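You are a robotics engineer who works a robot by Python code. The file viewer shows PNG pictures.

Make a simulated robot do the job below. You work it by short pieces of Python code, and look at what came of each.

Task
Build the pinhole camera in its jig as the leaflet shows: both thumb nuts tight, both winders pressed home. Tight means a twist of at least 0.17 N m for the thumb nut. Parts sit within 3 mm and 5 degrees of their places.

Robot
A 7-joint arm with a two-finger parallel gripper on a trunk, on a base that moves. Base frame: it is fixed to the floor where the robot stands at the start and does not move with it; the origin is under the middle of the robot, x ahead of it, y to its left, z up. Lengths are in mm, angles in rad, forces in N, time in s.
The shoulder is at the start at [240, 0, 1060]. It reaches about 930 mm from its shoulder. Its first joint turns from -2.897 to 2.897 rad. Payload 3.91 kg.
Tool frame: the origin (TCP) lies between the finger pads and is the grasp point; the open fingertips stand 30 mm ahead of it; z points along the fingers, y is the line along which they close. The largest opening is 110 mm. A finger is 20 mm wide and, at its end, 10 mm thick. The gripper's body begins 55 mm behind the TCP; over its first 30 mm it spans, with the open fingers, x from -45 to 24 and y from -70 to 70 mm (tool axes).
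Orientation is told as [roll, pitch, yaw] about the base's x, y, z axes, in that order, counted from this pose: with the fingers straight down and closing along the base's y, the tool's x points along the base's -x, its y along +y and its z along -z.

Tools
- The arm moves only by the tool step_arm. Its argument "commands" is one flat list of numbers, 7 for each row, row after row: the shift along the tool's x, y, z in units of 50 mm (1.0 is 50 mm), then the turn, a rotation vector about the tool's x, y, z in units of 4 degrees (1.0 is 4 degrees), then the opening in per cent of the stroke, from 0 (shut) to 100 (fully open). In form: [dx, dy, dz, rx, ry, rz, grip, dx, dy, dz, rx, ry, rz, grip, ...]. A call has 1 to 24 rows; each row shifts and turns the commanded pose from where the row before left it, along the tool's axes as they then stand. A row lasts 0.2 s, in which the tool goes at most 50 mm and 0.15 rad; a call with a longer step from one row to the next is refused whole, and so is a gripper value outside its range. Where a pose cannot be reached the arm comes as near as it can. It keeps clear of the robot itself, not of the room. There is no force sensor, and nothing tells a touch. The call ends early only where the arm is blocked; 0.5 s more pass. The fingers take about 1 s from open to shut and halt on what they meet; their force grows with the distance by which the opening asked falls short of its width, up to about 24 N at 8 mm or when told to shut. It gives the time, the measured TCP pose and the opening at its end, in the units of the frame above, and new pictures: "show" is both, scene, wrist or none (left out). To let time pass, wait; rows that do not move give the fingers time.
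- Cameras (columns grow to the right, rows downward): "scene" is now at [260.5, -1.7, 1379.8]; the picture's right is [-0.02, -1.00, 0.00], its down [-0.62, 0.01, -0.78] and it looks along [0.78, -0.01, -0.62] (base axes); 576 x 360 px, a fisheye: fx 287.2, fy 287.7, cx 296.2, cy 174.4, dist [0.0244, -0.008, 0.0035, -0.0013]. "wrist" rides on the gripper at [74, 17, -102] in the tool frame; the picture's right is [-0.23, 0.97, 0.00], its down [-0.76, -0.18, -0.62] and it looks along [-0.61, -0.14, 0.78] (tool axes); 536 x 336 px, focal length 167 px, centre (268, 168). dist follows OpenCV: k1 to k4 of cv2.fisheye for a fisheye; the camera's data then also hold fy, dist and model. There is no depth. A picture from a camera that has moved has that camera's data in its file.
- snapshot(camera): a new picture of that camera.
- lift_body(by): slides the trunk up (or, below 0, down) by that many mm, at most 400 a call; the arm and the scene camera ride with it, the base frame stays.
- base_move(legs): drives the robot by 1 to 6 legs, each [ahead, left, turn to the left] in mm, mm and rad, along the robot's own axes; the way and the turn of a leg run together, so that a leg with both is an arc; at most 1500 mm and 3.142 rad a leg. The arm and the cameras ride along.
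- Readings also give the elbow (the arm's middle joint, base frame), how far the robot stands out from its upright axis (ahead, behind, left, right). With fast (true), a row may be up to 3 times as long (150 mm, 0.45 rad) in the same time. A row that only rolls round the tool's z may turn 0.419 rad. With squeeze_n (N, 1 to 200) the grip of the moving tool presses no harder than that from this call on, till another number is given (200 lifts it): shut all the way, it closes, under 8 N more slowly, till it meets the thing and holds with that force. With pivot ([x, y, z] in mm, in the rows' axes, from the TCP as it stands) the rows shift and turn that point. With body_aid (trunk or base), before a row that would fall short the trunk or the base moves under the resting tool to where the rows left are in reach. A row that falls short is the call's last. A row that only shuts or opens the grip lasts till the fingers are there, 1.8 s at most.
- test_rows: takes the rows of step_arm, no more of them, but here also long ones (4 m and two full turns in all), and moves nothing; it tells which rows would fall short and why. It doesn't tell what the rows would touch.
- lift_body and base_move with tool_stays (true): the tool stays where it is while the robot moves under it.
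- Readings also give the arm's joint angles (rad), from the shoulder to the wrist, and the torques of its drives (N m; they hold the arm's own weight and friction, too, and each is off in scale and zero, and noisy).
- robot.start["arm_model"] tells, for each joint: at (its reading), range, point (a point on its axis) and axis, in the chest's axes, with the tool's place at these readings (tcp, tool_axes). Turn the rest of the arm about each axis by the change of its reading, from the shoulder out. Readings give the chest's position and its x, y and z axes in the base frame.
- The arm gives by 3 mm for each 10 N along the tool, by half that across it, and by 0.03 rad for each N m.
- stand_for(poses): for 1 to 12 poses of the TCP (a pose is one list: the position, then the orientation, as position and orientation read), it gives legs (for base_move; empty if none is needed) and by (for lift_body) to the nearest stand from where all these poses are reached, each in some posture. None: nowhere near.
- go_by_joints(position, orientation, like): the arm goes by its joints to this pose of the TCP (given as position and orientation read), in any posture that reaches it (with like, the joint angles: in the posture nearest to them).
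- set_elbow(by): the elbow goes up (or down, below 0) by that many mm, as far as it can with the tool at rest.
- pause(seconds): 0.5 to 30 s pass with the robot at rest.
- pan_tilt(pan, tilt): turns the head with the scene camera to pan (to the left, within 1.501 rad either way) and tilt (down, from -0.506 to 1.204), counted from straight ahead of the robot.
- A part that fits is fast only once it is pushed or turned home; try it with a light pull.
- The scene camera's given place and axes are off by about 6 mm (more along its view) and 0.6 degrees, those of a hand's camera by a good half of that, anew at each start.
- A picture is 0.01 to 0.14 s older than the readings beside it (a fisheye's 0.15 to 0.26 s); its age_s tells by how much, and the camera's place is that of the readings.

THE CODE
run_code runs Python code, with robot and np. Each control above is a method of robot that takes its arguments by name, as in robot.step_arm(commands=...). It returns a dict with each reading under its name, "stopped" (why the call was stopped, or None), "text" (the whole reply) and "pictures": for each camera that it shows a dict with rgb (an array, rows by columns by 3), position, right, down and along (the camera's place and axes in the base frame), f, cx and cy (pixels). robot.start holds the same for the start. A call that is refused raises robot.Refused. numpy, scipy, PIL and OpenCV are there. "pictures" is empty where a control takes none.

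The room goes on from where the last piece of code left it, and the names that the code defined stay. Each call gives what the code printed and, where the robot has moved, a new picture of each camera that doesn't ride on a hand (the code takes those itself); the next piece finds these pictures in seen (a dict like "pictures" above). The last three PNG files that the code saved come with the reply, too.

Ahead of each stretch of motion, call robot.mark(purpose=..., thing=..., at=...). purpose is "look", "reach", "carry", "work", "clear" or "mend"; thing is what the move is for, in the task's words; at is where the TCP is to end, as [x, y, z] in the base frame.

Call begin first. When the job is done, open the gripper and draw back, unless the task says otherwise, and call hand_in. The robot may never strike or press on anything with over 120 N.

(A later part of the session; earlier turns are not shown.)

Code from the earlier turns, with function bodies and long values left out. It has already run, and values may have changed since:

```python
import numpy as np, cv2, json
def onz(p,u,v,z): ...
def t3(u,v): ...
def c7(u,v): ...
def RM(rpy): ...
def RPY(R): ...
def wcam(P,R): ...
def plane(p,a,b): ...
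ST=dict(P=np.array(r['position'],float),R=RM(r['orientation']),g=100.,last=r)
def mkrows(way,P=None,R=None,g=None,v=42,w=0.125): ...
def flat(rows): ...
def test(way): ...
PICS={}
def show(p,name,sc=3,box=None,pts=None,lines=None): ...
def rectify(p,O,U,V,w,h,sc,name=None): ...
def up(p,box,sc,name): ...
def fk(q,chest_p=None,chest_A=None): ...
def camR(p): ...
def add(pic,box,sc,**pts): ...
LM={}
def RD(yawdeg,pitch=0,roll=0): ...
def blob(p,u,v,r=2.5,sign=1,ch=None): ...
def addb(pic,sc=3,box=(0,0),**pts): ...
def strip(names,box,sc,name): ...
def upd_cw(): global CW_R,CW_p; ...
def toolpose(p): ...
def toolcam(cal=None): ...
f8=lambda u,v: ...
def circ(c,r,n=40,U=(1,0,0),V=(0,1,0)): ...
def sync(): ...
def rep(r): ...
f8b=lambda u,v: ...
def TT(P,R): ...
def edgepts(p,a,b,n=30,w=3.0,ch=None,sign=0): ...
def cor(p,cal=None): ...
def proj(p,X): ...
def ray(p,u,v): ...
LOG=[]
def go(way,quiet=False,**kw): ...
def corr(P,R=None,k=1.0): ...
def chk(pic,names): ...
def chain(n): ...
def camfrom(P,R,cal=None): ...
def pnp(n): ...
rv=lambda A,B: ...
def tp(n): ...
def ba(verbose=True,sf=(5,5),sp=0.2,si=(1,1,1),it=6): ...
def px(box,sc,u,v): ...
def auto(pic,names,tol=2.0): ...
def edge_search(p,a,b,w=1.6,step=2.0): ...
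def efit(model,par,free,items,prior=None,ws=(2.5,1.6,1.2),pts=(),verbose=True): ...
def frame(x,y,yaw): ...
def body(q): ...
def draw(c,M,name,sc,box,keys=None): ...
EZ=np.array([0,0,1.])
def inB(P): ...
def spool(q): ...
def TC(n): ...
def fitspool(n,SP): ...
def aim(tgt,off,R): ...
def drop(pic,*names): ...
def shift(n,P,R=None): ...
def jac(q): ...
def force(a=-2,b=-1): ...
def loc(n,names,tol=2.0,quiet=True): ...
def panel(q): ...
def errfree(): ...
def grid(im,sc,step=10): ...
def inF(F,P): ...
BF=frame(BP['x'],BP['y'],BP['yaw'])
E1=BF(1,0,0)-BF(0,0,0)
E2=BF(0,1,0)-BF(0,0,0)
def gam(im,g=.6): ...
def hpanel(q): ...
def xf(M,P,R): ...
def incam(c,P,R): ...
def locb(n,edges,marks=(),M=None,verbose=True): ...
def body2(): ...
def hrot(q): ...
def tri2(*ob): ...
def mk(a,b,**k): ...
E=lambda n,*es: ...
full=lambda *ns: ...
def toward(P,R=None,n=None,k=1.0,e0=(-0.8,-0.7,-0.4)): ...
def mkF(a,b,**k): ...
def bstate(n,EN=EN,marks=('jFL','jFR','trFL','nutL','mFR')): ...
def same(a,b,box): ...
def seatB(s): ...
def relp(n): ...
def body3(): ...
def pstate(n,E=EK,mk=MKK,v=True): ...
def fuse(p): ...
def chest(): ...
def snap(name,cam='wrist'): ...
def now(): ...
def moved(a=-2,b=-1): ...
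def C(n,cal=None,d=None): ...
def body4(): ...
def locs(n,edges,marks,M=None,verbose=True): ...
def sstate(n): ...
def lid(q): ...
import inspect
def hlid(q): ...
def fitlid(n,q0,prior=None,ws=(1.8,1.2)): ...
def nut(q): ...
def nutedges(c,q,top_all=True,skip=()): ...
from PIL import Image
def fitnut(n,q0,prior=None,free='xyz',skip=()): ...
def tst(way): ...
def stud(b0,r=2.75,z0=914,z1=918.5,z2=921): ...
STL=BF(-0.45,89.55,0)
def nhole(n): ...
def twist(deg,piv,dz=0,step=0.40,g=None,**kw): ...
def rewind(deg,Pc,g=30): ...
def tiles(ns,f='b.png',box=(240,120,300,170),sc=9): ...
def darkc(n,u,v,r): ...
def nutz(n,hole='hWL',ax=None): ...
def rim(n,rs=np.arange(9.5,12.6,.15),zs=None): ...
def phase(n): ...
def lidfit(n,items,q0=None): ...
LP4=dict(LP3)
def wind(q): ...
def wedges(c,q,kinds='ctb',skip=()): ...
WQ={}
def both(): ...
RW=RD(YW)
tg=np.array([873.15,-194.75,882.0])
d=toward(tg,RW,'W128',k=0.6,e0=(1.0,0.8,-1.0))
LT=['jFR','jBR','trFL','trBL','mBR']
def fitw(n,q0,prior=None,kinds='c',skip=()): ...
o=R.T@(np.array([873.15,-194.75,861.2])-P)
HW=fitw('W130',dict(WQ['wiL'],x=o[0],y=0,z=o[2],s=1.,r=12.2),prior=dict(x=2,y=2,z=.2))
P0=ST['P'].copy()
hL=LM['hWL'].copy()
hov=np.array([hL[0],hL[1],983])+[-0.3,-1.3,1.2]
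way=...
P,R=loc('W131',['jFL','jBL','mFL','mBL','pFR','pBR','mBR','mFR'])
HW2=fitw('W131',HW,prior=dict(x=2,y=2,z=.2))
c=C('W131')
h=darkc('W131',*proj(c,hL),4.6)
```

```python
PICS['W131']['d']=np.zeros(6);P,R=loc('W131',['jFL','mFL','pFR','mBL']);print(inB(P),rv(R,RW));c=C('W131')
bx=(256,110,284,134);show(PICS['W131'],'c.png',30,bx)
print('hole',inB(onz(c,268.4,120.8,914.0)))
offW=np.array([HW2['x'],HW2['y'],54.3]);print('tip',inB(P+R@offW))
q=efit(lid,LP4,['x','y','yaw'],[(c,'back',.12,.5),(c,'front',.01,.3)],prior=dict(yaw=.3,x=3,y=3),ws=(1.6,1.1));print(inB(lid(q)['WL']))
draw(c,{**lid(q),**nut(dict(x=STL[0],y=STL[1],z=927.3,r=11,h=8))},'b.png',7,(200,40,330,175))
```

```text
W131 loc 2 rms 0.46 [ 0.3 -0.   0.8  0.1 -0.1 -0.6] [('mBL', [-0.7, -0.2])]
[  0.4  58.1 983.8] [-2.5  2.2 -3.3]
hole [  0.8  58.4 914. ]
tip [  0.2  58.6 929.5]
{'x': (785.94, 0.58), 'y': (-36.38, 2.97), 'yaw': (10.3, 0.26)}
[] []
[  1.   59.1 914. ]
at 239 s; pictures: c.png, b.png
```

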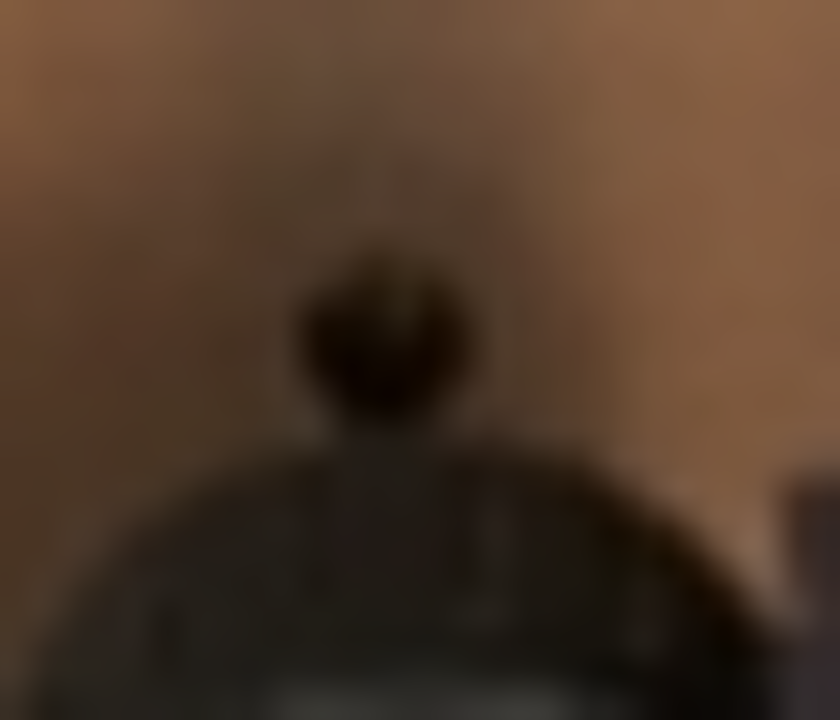

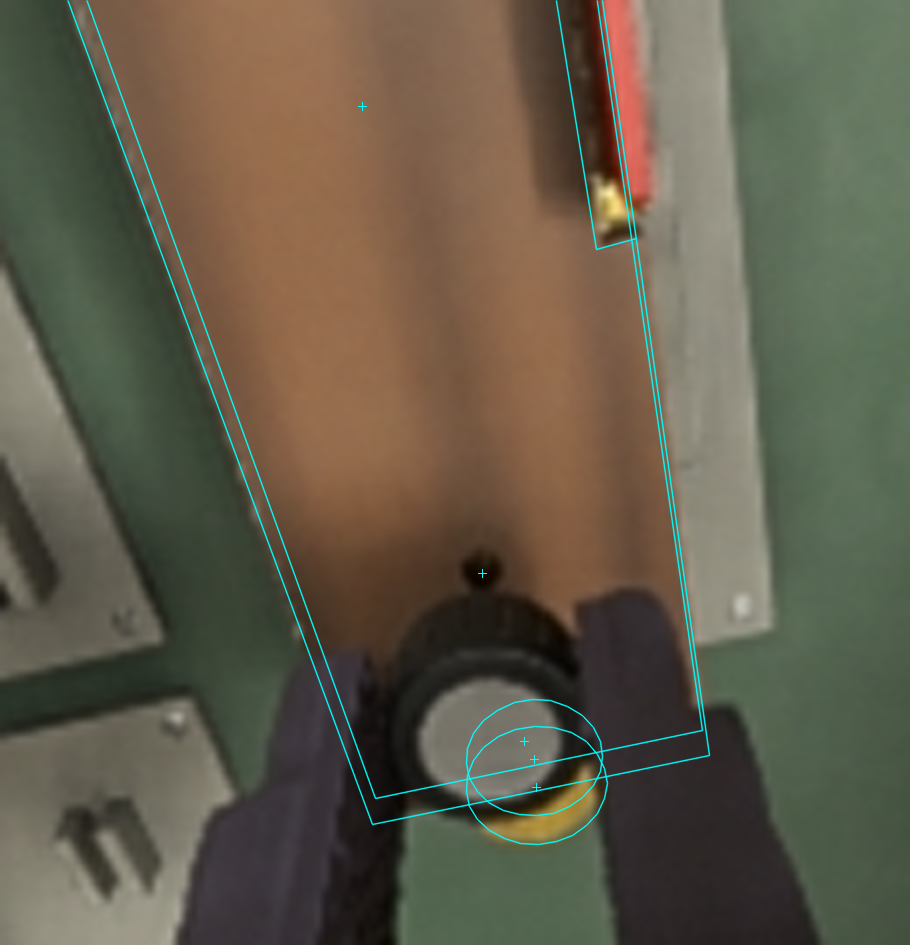

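```python
HOL=BF(0.65,58.55,914)
robot.mark(purpose='carry',thing='winder',at=[HOL[0],HOL[1],948])
tg=aim([HOL[0],HOL[1],916.5],offW,R);d=shift('W131',tg)
go([dict(P=d['P']-0.2*E1,v=7)]);moved()
snap('W132')
P,R=loc('W132',['jFL','mFL','pFR','mBL']);print(inB(P),rv(R,RW),'tip',inB(P+R@offW))
c=C('W132');q2=efit(lid,q,['x','y','yaw'],[(c,'back',.14,.5),(c,'front',.01,.3)],prior=dict(yaw=.1,x=3,y=3),ws=(1.6,1.1));print(inB(lid(q2)['WL']))
draw(c,{**lid(q),**nut(dict(x=STL[0],y=STL[1],z=927.3,r=11,h=8))},'b.png',7,(200,40,330,185))
```

```text
t 239.3 pos [775.6  21.4 971.7] err [0.7 0.3 0.5] rot err [-0.   4.2 -1.6] gap 22.8 
   q [1.216, 1.932, -1.325, 2.365, -1.145, 1.482, 2.58] tau [-0.27, 10.89, 6.78, -3.04, -0.17, -0.04, 0.05]
   asked [  0.2  -0.  -13. ] went [  1.1  -0.1 -11.3] force [-1.4  0.5 -0.7] [-0.09, -0.42, -0.08]
W132 loc 2 rms 0.37 [ 0.3  0.8  0.5  0.4 -0.4  0.3] [('mFL', [-0.1, 0.7])]
[  1.6  58.8 972.3] [-2.1  2.8 -1.4] tip [  1.4  59.3 918. ]
{'x': (785.69, 0.55), 'y': (-36.42, 2.95), 'yaw': (10.24, 0.11)}
[] []
[  0.8  59.1 914. ]
at 239 s; pictures: scene, b.png
```

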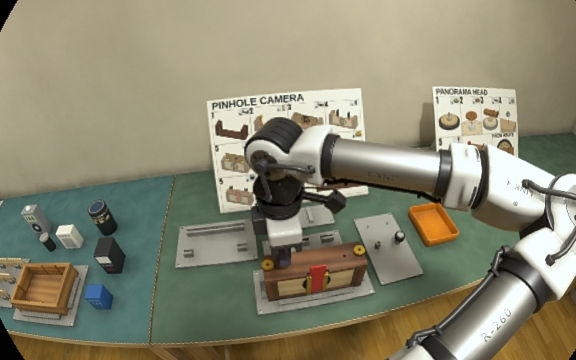

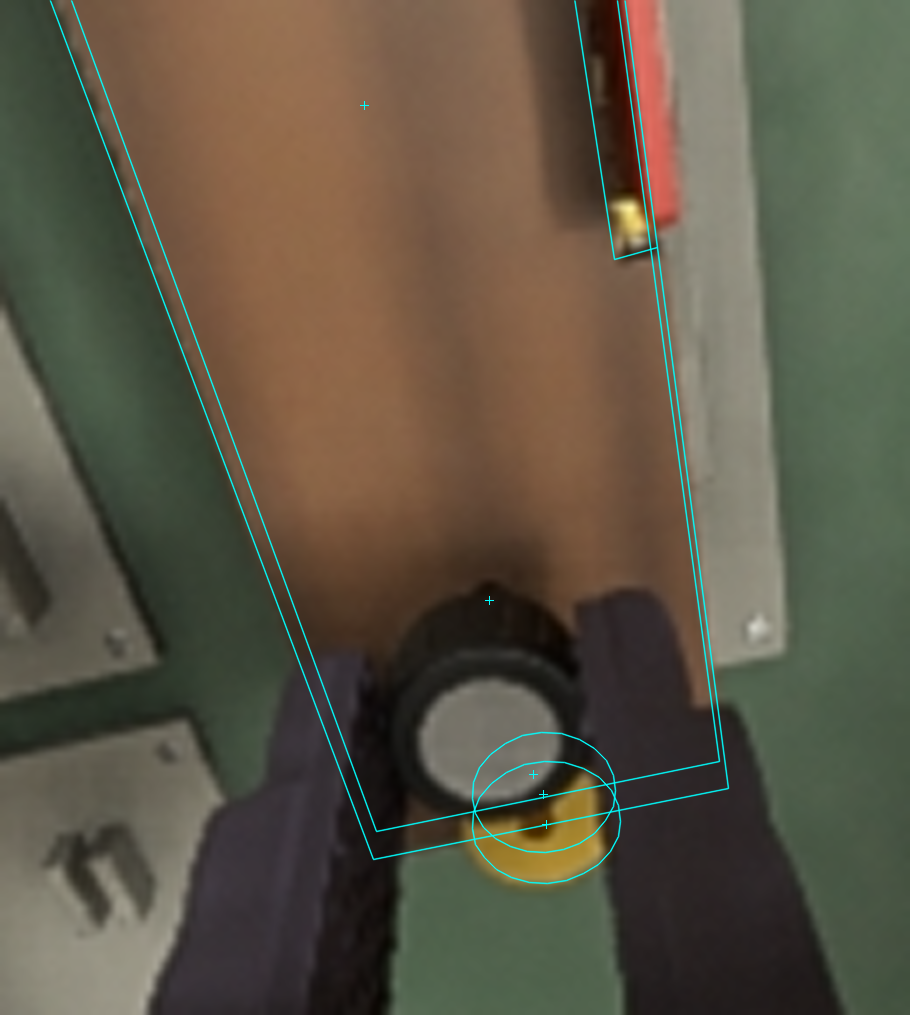

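```python
robot.mark(purpose='carry',thing='winder',at=[HOL[0],HOL[1],948])
P0=ST['P'].copy();iF=len(LOG)-1
go([dict(P=P0-0.9*E1+[0,0,-2.5],n=1),dict(P=P0-0.9*E1+[0,0,-8.5],n=2)]);moved()
snap('W133')
P,R=loc('W133',['jFL','mFL','pFR','mBL']);print(inB(P),rv(R,RW),'tip',inB(P+R@offW))
HW3=fitw('W133',HW2,prior=dict(x=2,y=2,z=.2))
tiles(['W132','W133'],box=(235,110,305,180),sc=8)
```

```text
t 240.3 pos [775.   22.  963.6] err [1.  1.1 0.9] rot err [-1.9  2.8 -1.5] gap 22.8 
   q [1.21, 1.92, -1.34, 2.375, -1.166, 1.478, 2.592] tau [-0.15, 10.57, 6.4, -2.77, -0.13, -0.19, 0.0]
   asked [-0.9  0.  -8.5] went [-0.5  0.7 -8.1] force [-0.2 -0.2 -1.7] [0.18, -0.05, 0.05]
W133 loc 3 rms 0.28 [ 0.3  1.6  0.4  0.5 -0.6  0.8] []
[  1.2  60.2 964. ] [-3.9  1.1 -0.8] tip [  1.1  60.7 909.7]
{'x': (-0.56, 0.14), 'y': (0.07, 0.05), 'z': (20.47, 0.22)}
[] []
at 240 s; pictures: scene, b.png
```

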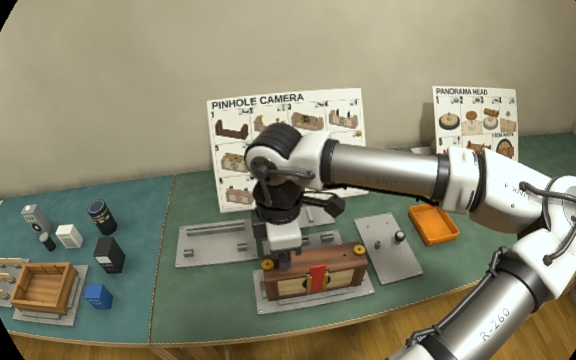

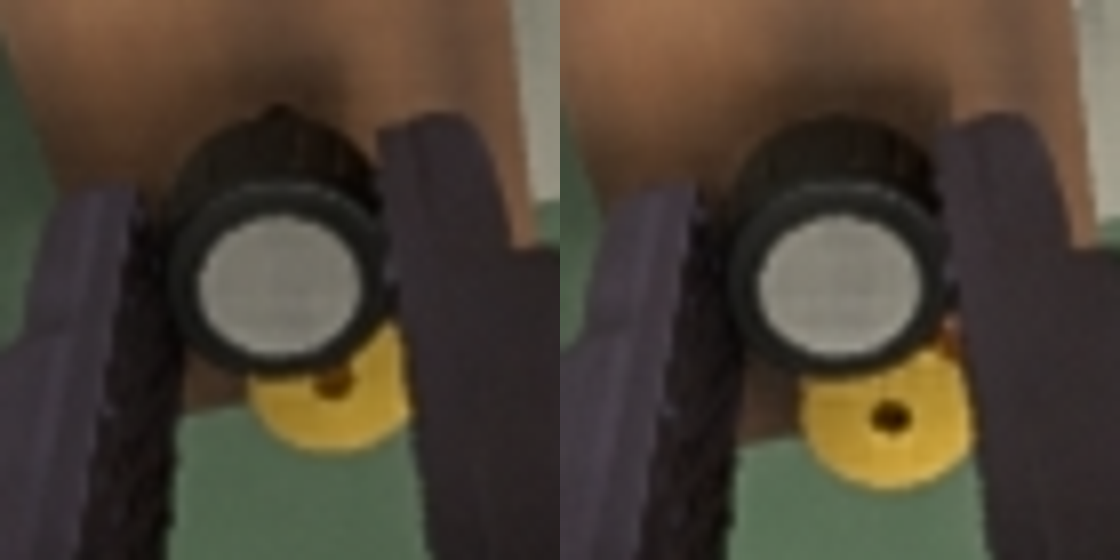

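```python
robot.mark(purpose='work',thing='winder',at=[HOL[0],HOL[1],947])
go([dict(P=ST['P']-0.4*E1-0.4*E2+[0,0,-10],n=3)]);moved();print(force(iF,-1))
snap('W134')
P,R=loc('W134',['jFL','mFL','pFR','mBL']);print(inB(P),rv(R,RW),'tip',inB(P+R@offW))
HW3=fitw('W134',HW2,prior=dict(x=2,y=2,z=.2))
tiles(['W133','W134'],box=(235,110,305,185),sc=8)
```

```text
t 241.2 pos [774.7  21.1 953.5] err [1.  0.7 0.8] rot err [ 0.7  3.5 -2. ] gap 22.8 
   q [1.21, 1.909, -1.367, 2.384, -1.19, 1.463, 2.595] tau [-0.08, 10.7, 6.75, -2.75, -0.15, -0.04, 0.01]
   asked [ -0.4  -0.4 -10. ] went [ -0.4  -0.8 -10.1] force [-0.6 -0.2  1.3] [-0.07, -0.08, -0.01]
(array([-0.9, -0.4, -0.4]), [0.12, -0.13, 0.04])
W134 loc 3 rms 0.23 [ 0.3  0.9  0.9  0.5 -0.5  0.5] []
[  0.7  58.8 954.4] [-1.4  2.  -1.7] tip [  0.5  59.3 900.1]
{'x': (-0.57, 0.13), 'y': (0.07, 0.05), 'z': (20.5, 0.2)}
[] []
at 241 s; pictures: scene, b.png
```

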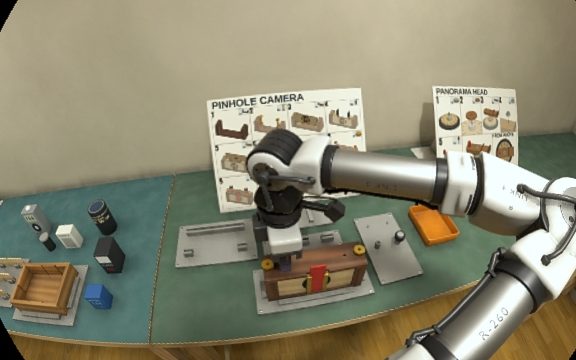

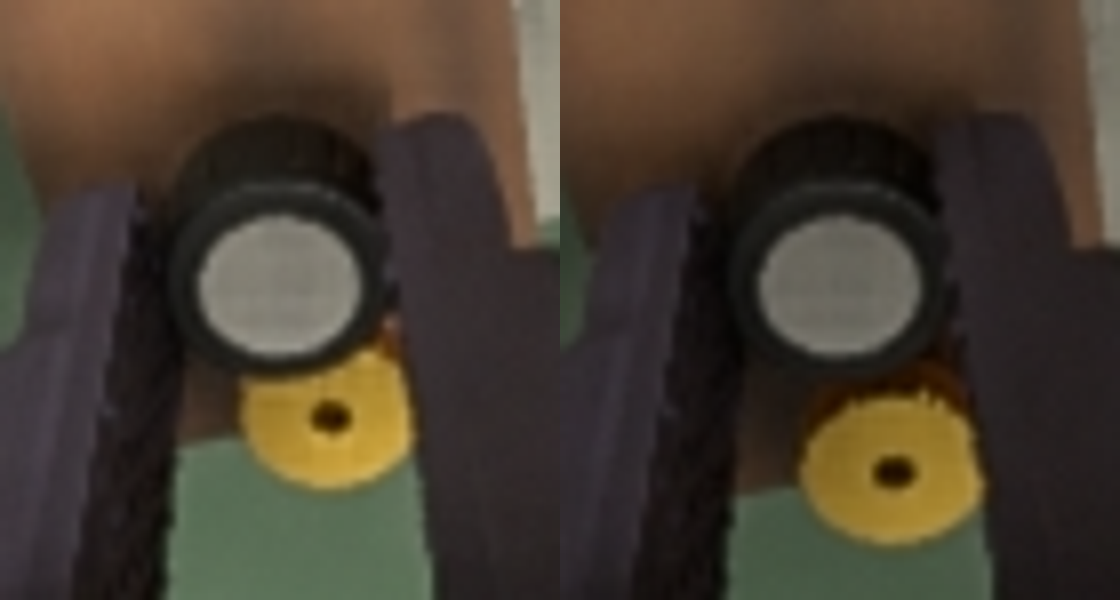

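```python
robot.mark(purpose='work',thing='winder',at=[HOL[0],HOL[1],947])
iF=len(LOG)-1
go([dict(P=ST['P']+[0,0,-8.5],n=3)]);moved()
snap('W135')
P,R=loc('W135',['jFL','mFL','pFR','mBL']);print(inB(P),rv(R,RW),'tip',inB(P+R@offW))
HW3=fitw('W135',HW2,prior=dict(x=.2,y=2,z=2));print('knob top',P[2]-HW3['z'])
tiles(['W134','W135'],box=(235,110,305,190),sc=8)
```

```text
t 242.1 pos [775.4  21.1 949. ] err [1.7 0.6 4.7] rot err [ 2.1  0.1 -2.6] gap 22.8 
   q [1.206, 1.906, -1.384, 2.389, -1.208, 1.45, 2.599] tau [-0.43, 10.1, 2.76, 0.17, 0.5, 0.04, 0.08]
   asked [ 0.   0.  -8.5] went [ 0.7 -0.1 -4.5] force [ -2.9   1.9 -12.9] [-0.16, -0.03, -0.07]
W135 loc 3 rms 0.12 [ 0.4  0.2  1.1  0.2 -0.4  0. ] []
[  1.3  57.9 950.1] [-0.2 -1.3 -2.7] tip [  1.4  58.5 895.8]
{'x': (-0.5, 0.19), 'y': (0.03, 0.06), 'z': (20.3, 0.32)}
[] []
knob top 929.771653912853
at 242 s; pictures: scene, b.png
```

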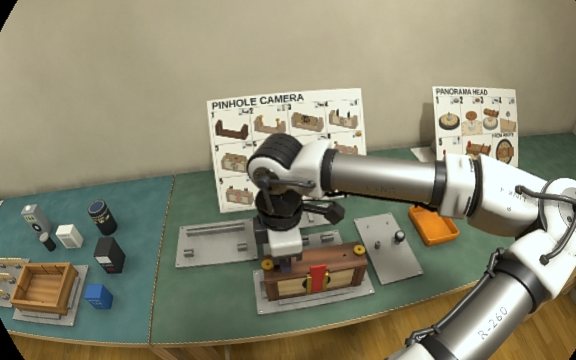

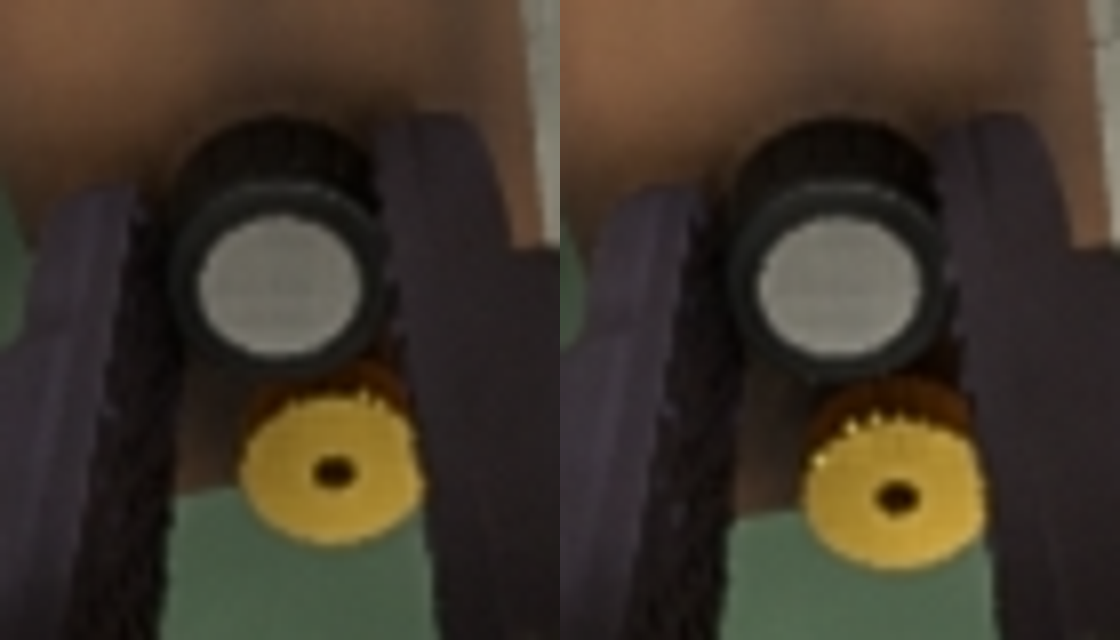

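```python
robot.mark(purpose='work',thing='winder',at=[HOL[0],HOL[1],947])
go([dict(P=ST['P']-0.4*E1+[0,0,-4],n=2)]);moved();print(force(iF,-1))
snap('W136')
P,R=loc('W136',['jFL','mFL','pFR','mBL']);print(inB(P),rv(R,RW),'tip',inB(P+R@offW))
HW3=fitw('W136',HW2,prior=dict(x=.2,y=2,z=2));print('knob top',P[2]-HW3['z'])
tiles(['W135','W136'],box=(235,110,305,195),sc=8)
```

```text
t 242.9 pos [775.4  21.8 947.1] err [2.1 1.4 6.8] rot err [ 1.9 -6.2 -2.8] gap 23.6 
   q [1.208, 1.906, -1.386, 2.395, -1.215, 1.445, 2.604] tau [-0.79, 8.33, 0.44, 1.38, 0.78, 0.0, 0.05]
   asked [-0.4 -0.  -4. ] went [ 0.1  0.7 -1.9] force [-0.1  0.5 -8.4] [0.09, 0.2, 0.03]
(array([ -3. ,   2.4, -21.3]), [-0.08, 0.16, -0.04])
W136 loc 2 rms 0.25 [-0.2  0.5  0.8  0.3 -0.2  0.4] []
[  1.   59.  947.9] [-0.3 -7.5 -2.6] tip [  1.3  59.5 893.6]
{'x': (-0.53, 0.18), 'y': (-0.09, 0.06), 'z': (19.27, 0.31)}
[] []
knob top 928.6521455835561
at 243 s; pictures: scene, b.png
```

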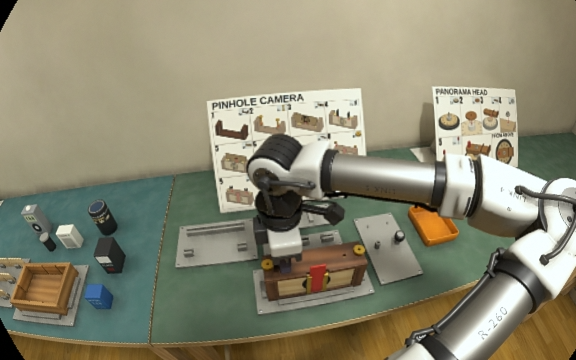

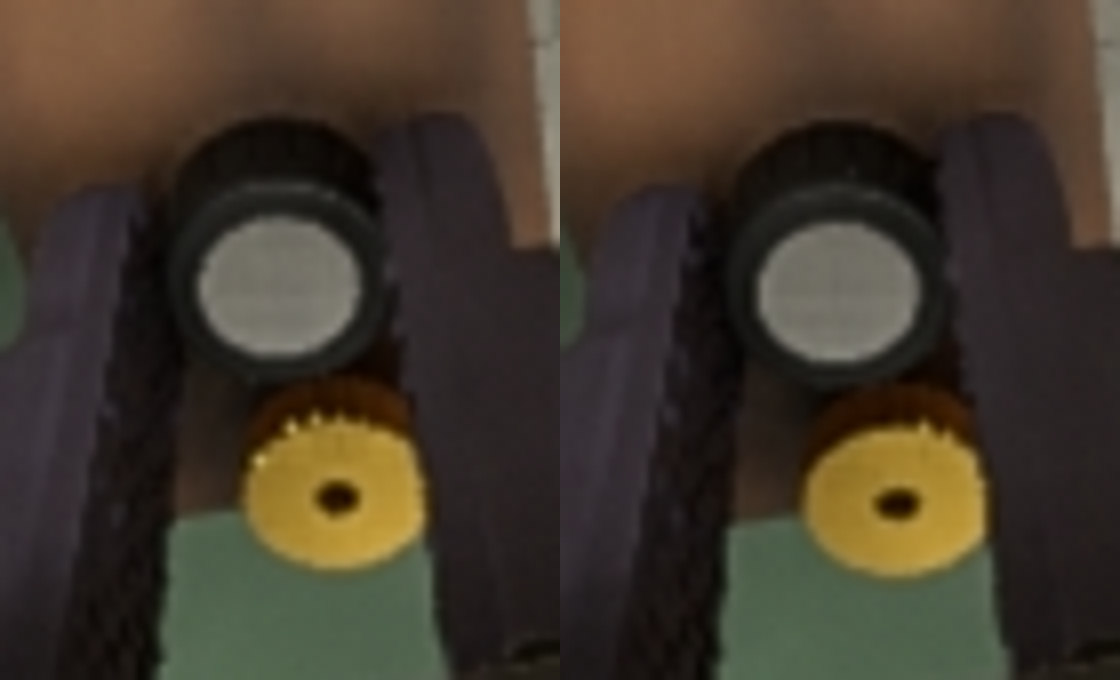

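```python
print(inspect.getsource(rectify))
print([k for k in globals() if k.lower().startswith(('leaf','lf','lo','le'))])
show(PICS['W77'],'a.png',8,(345,80,515,200))
show(PICS['W90'],'b.png',10,(0,50,140,240))
show(PICS['W136'],'c.png',2.5)
```

```text
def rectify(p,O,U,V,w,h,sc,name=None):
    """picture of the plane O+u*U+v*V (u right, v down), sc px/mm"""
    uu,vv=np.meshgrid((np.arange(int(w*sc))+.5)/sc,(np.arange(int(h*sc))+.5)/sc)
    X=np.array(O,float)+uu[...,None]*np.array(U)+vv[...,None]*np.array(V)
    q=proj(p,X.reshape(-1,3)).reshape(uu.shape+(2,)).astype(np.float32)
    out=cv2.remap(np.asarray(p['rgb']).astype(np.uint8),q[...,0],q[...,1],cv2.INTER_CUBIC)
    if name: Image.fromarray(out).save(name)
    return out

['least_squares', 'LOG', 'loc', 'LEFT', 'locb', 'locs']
at 243 s; pictures: a.png, b.png, c.png
```

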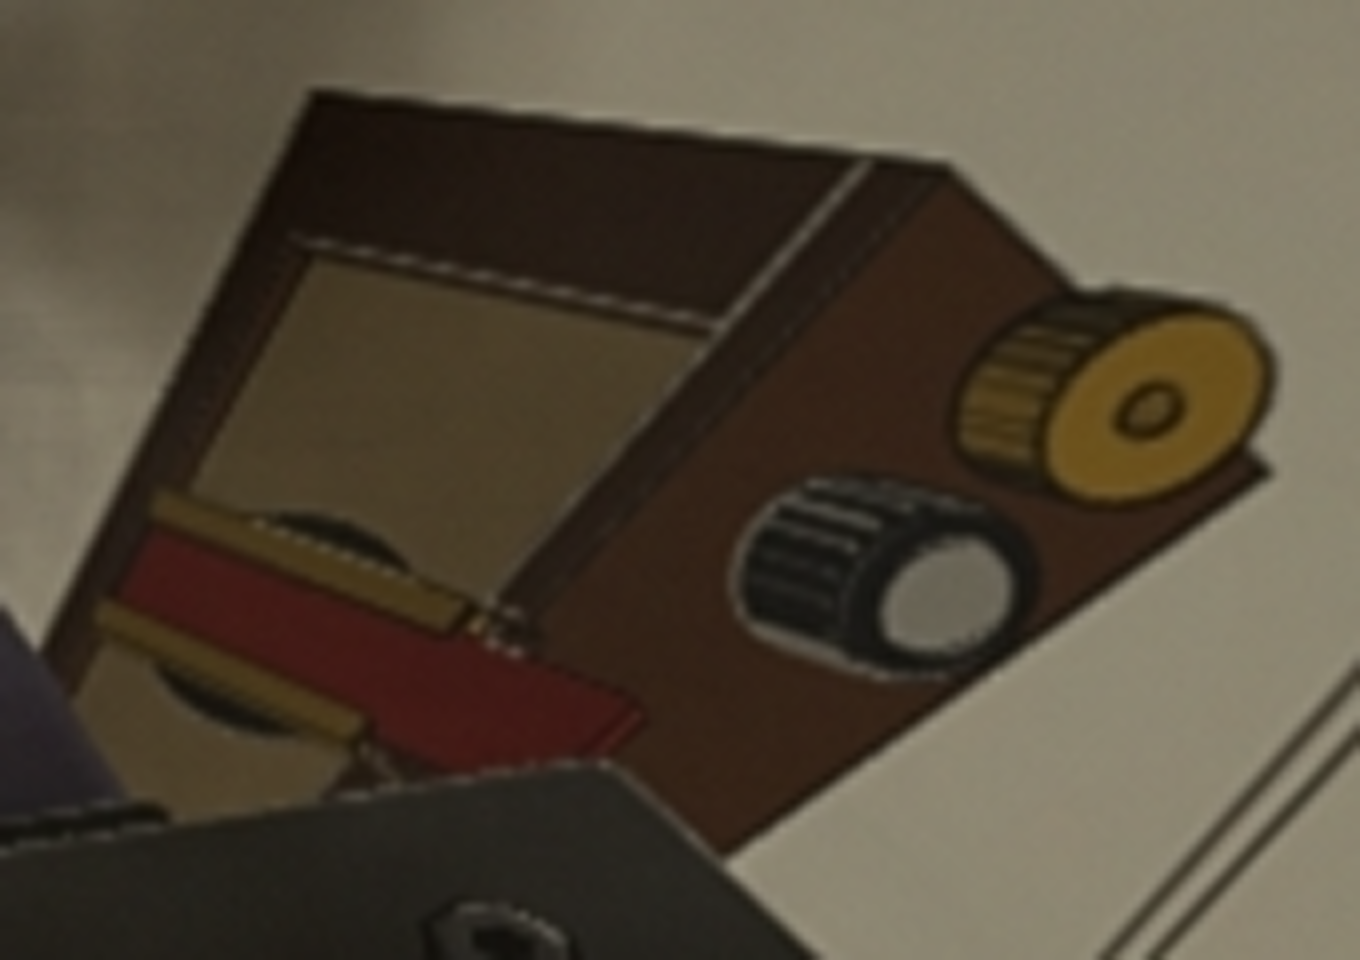

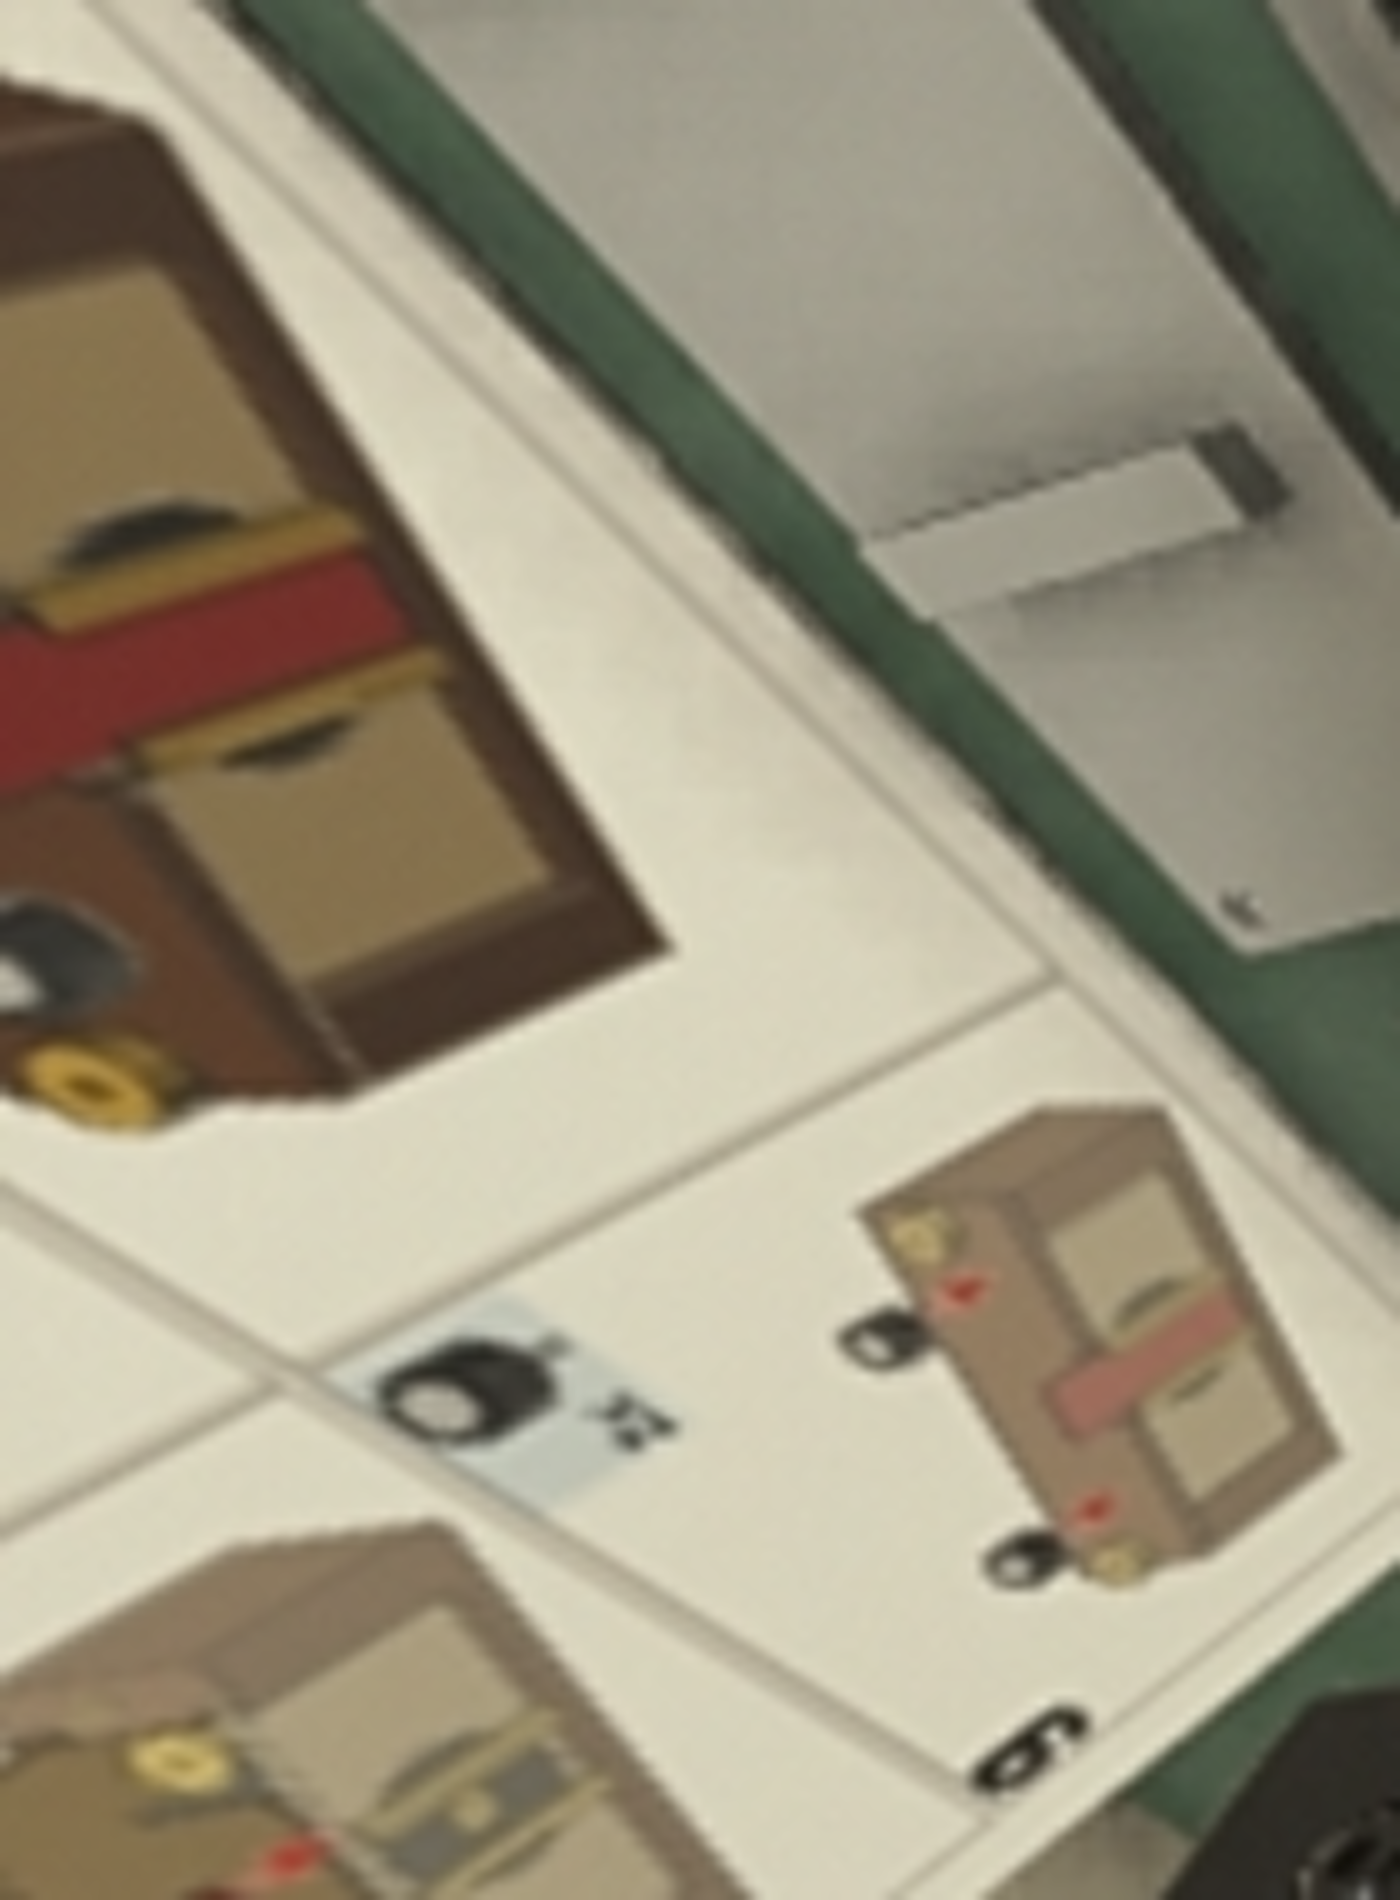

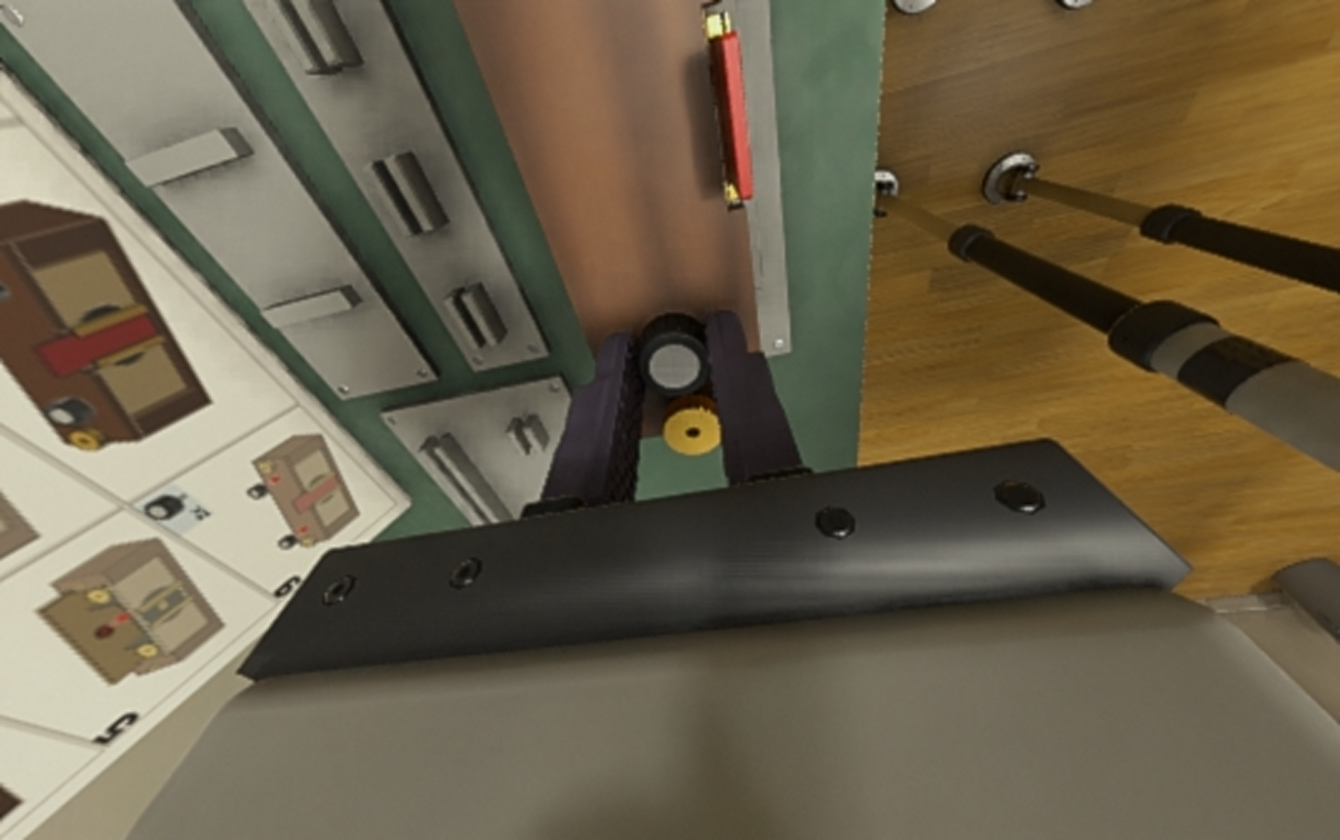

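```python
an=np.radians(28);UP=np.sin(an)*E1+np.cos(an)*EZ
O=BF(250,125,825)+UP*125
ims=[rectify(C(n),O,-E2,-UP,170,120,7.5) for n in('W77','W136')]
Image.fromarray(np.vstack([gam(ims[0],.7),ims[1]])).save('a.png')
```

```text
at 243 s; pictures: a.png
```

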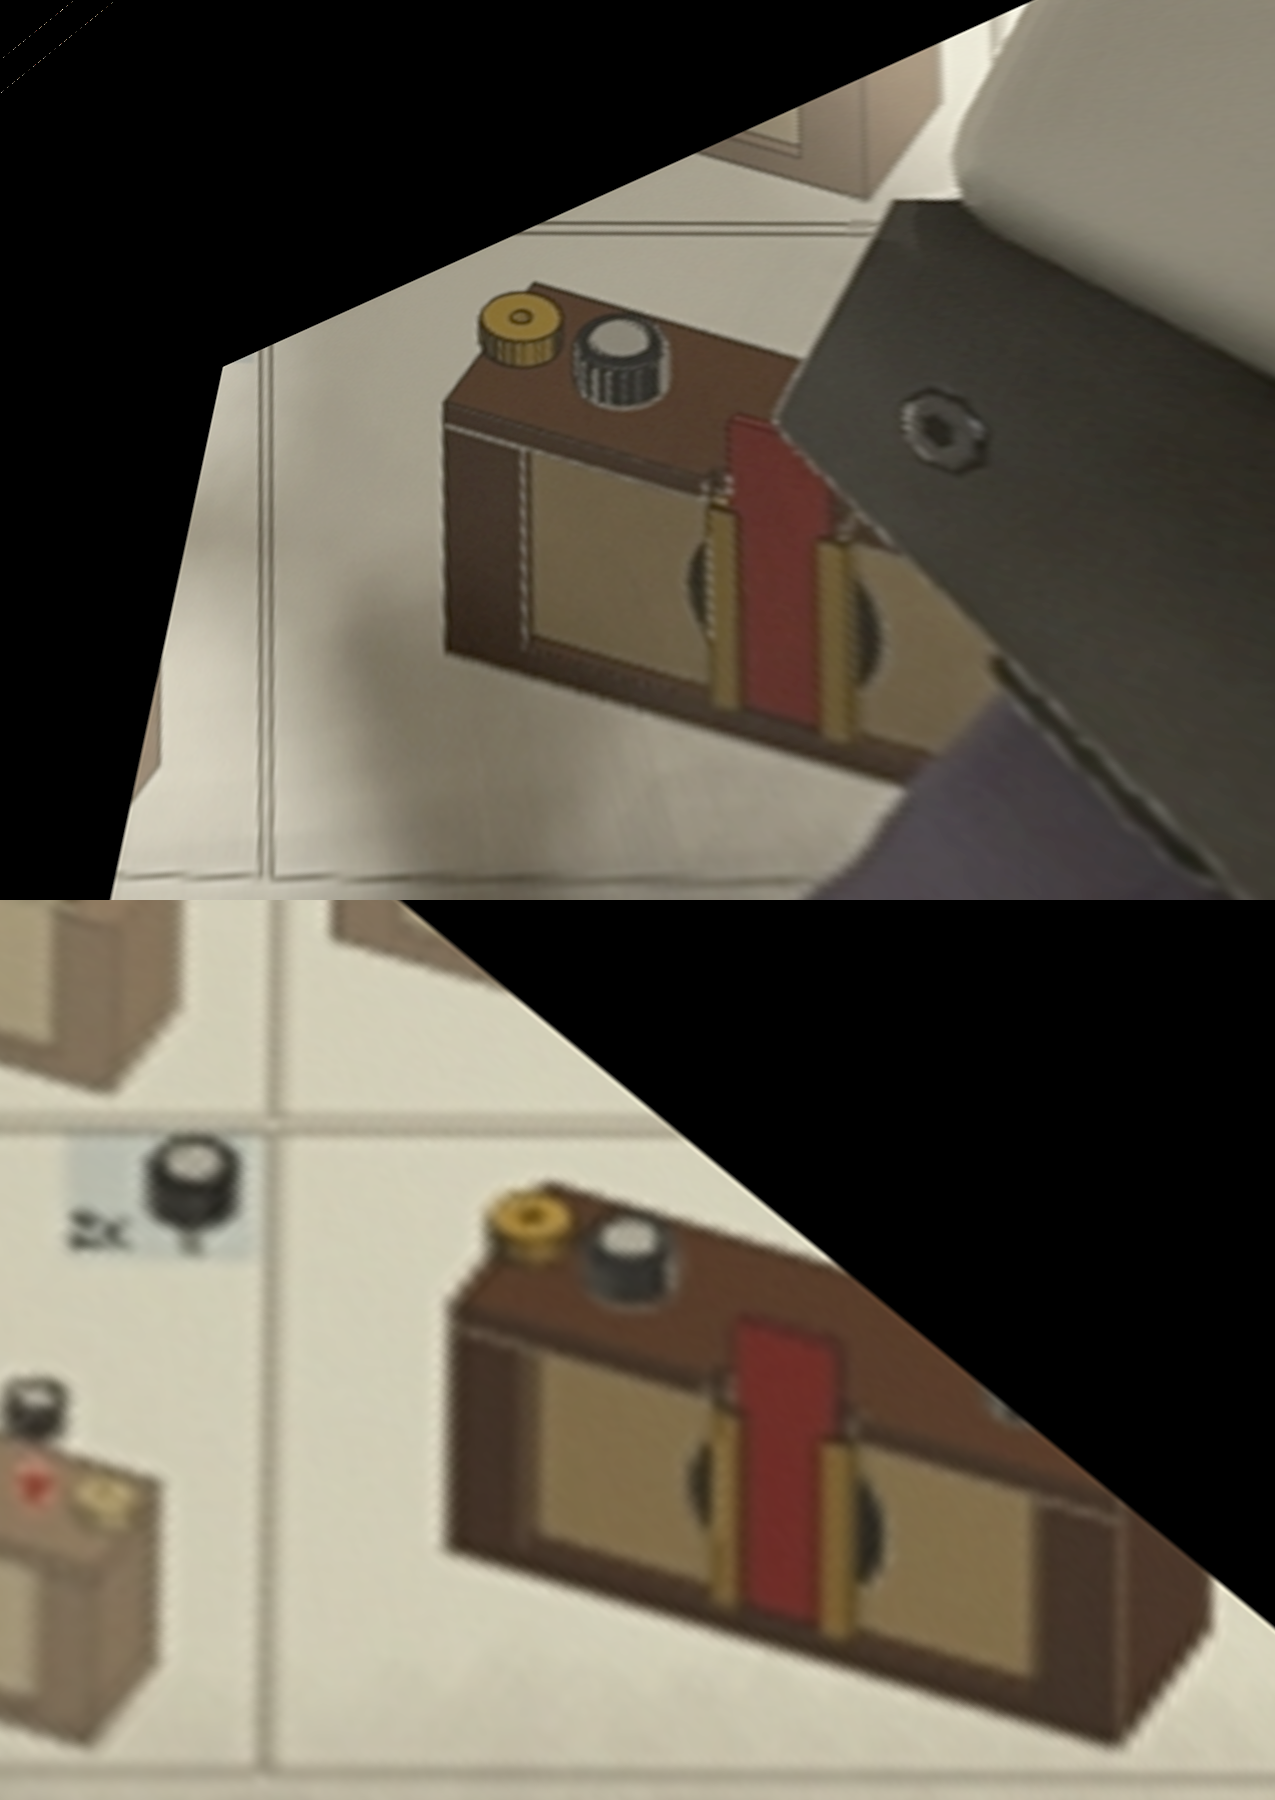

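```python
robot.mark(purpose='work',thing='winder',at=[HOL[0],HOL[1],950])
go([dict(P=ST['P']+[0,0,8.6],n=3)]);moved();print(force(iF,-1))
snap('W137')
P,R=loc('W137',['jFL','mFL','pFR','mBL']);print(inB(P),rv(R,RW))
HW4=fitw('W137',HW3,prior=dict(x=.2,y=2,z=2));print('knob top',P[2]-HW4['z'])
def pair(n,hw,uv):
    tc=TC(n);cap=proj(tc,np.array([hw[k] for k in 'xyz']));m=darkc(n,*uv,4.0);return np.round(cap,2),np.round(m,2),np.round(m-cap,2)
for n,hw,uv in(('W134',HW2,(276.3,168.4)),('W135',dict(x=-.5,y=.03,z=20.3),(276.6,171.7)),('W136',HW3,(276.6,172.5)),('W137',HW4,(276.6,172.3))): print(n,pair(n,hw,uv),PICS[n]['P0'][2].round(1))
tiles(['W136','W137'],box=(235,110,325,195),sc=7)
```

```text
t 243.8 pos [773.7  21.2 947.8] err [ 0.5  0.8 -1. ] rot err [ 2.1 -0.6  2.6] gap 23.4 
   q [1.21, 1.908, -1.381, 2.395, -1.206, 1.449, 2.597] tau [-0.33, 10.83, 7.46, -3.36, 0.23, 0.08, 0.12]
   asked [0.  0.  8.6] went [-1.7 -0.3  0.8] force [ 3.3 -1.9 25.1] [-0.01, 0.22, -0.07]
(array([0.3, 0.5, 3.8]), [-0.08, 0.42, -0.11])
W137 loc 2 rms 0.27 [ 0.8  1.   0.6  0.4 -0.5  0.2] [('mFL', [-0.1, 0.5])]
[  0.3  59.  948.4] [-0.1 -2.2  2.6]
{'x': (-0.47, 0.17), 'y': (-0.07, 0.06), 'z': (19.18, 0.29)}
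[] []
knob top 929.2524178380389
W134 (array([269.5, 145.6]), array([276.3, 168.6]), array([ 6.9, 23. ])) 953.5
W135 (array([269.4, 145.7]), array([276.7, 171.8]), array([ 7.3, 26.1])) 949.0
W136 (array([269.3, 146.4]), array([276.8, 172.6]), array([ 7.5, 26.1])) 947.1
W137 (array([269.3, 146.4]), array([276.9, 172.6]), array([ 7.6, 26.1])) 947.8
at 244 s; pictures: scene, b.png
```

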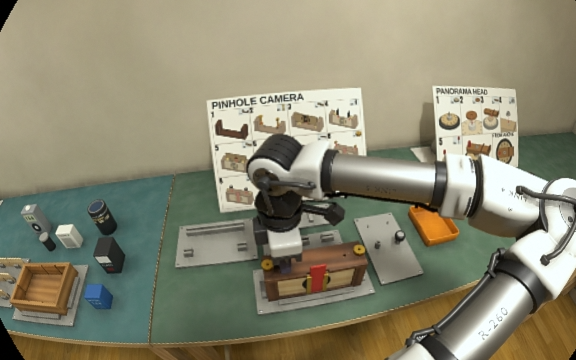

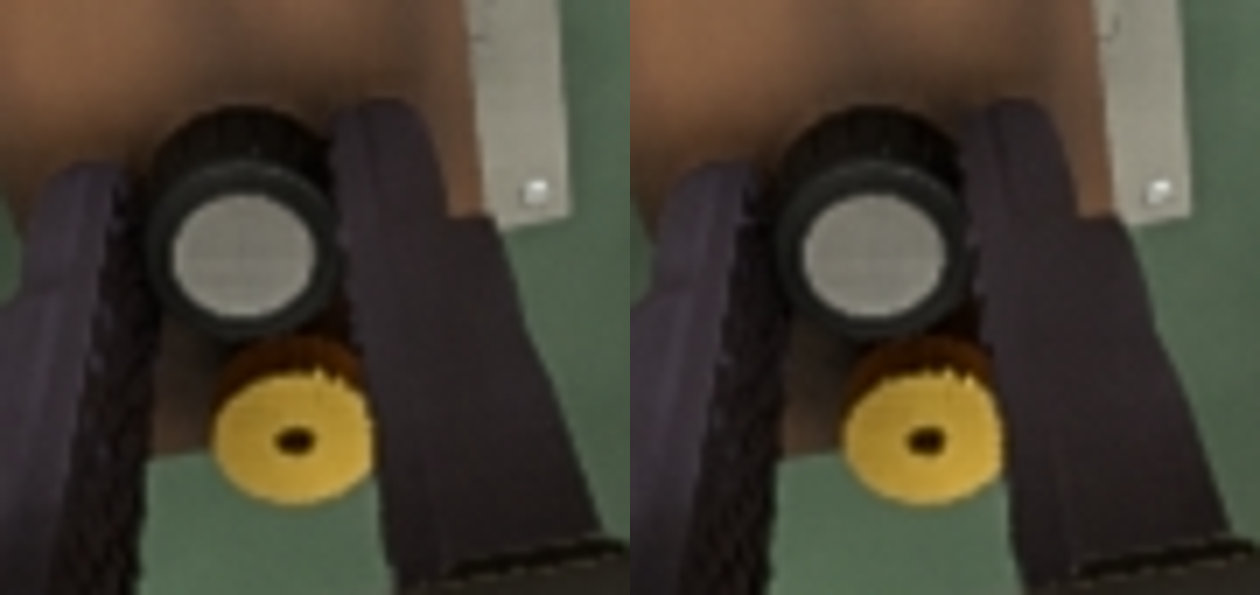

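```python
robot.mark(purpose='work',thing='winder',at=[HOL[0],HOL[1],950])
go([dict(P=ST['P']+[0,0,2.5],n=1)]);moved();print(force(iF,-1))
snap('W138')
P,R=loc('W138',['jFL','mFL','pFR','mBL']);print(inB(P),rv(R,RW))
HW5=fitw('W138',HW4,prior=dict(x=.2,y=2,z=2));print('knob top',P[2]-HW5['z'])
print(pair('W138',HW5,(276.8,172.0)))
tiles(['W137','W138'],box=(235,110,325,195),sc=7)
```

```text
t 244.3 pos [773.9  20.8 949.9] err [ 0.7  0.4 -1.4] rot err [ 2.4 -1.2  0.1] gap 23.4 
   q [1.213, 1.909, -1.375, 2.395, -1.203, 1.45, 2.597] tau [-1.02, 11.86, 7.97, -3.38, 0.44, 0.04, 0.07]
   asked [0.  0.  2.5] went [ 0.1 -0.5  2.1] force [0.3 1.9 2.4] [-0.31, 0.16, 0.04]
(array([0.6, 2.4, 6.2]), [-0.39, 0.58, -0.07])
W138 loc 4 rms 0.31 [ 0.2  1.3  0.4  0.5 -0.5  0.9] [('pFR', [0.2, 0.5])]
[ -0.1  58.9 950.3] [ 0.3 -2.8  0.8]
{'x': (-0.33, 0.19), 'y': (-0.01, 0.06), 'z': (19.08, 0.32)}
[] []
knob top 931.2661926379602
(array([269.3, 146.3]), array([277.1, 172.6]), array([ 7.8, 26.3]))
at 244 s; pictures: scene, b.png
```

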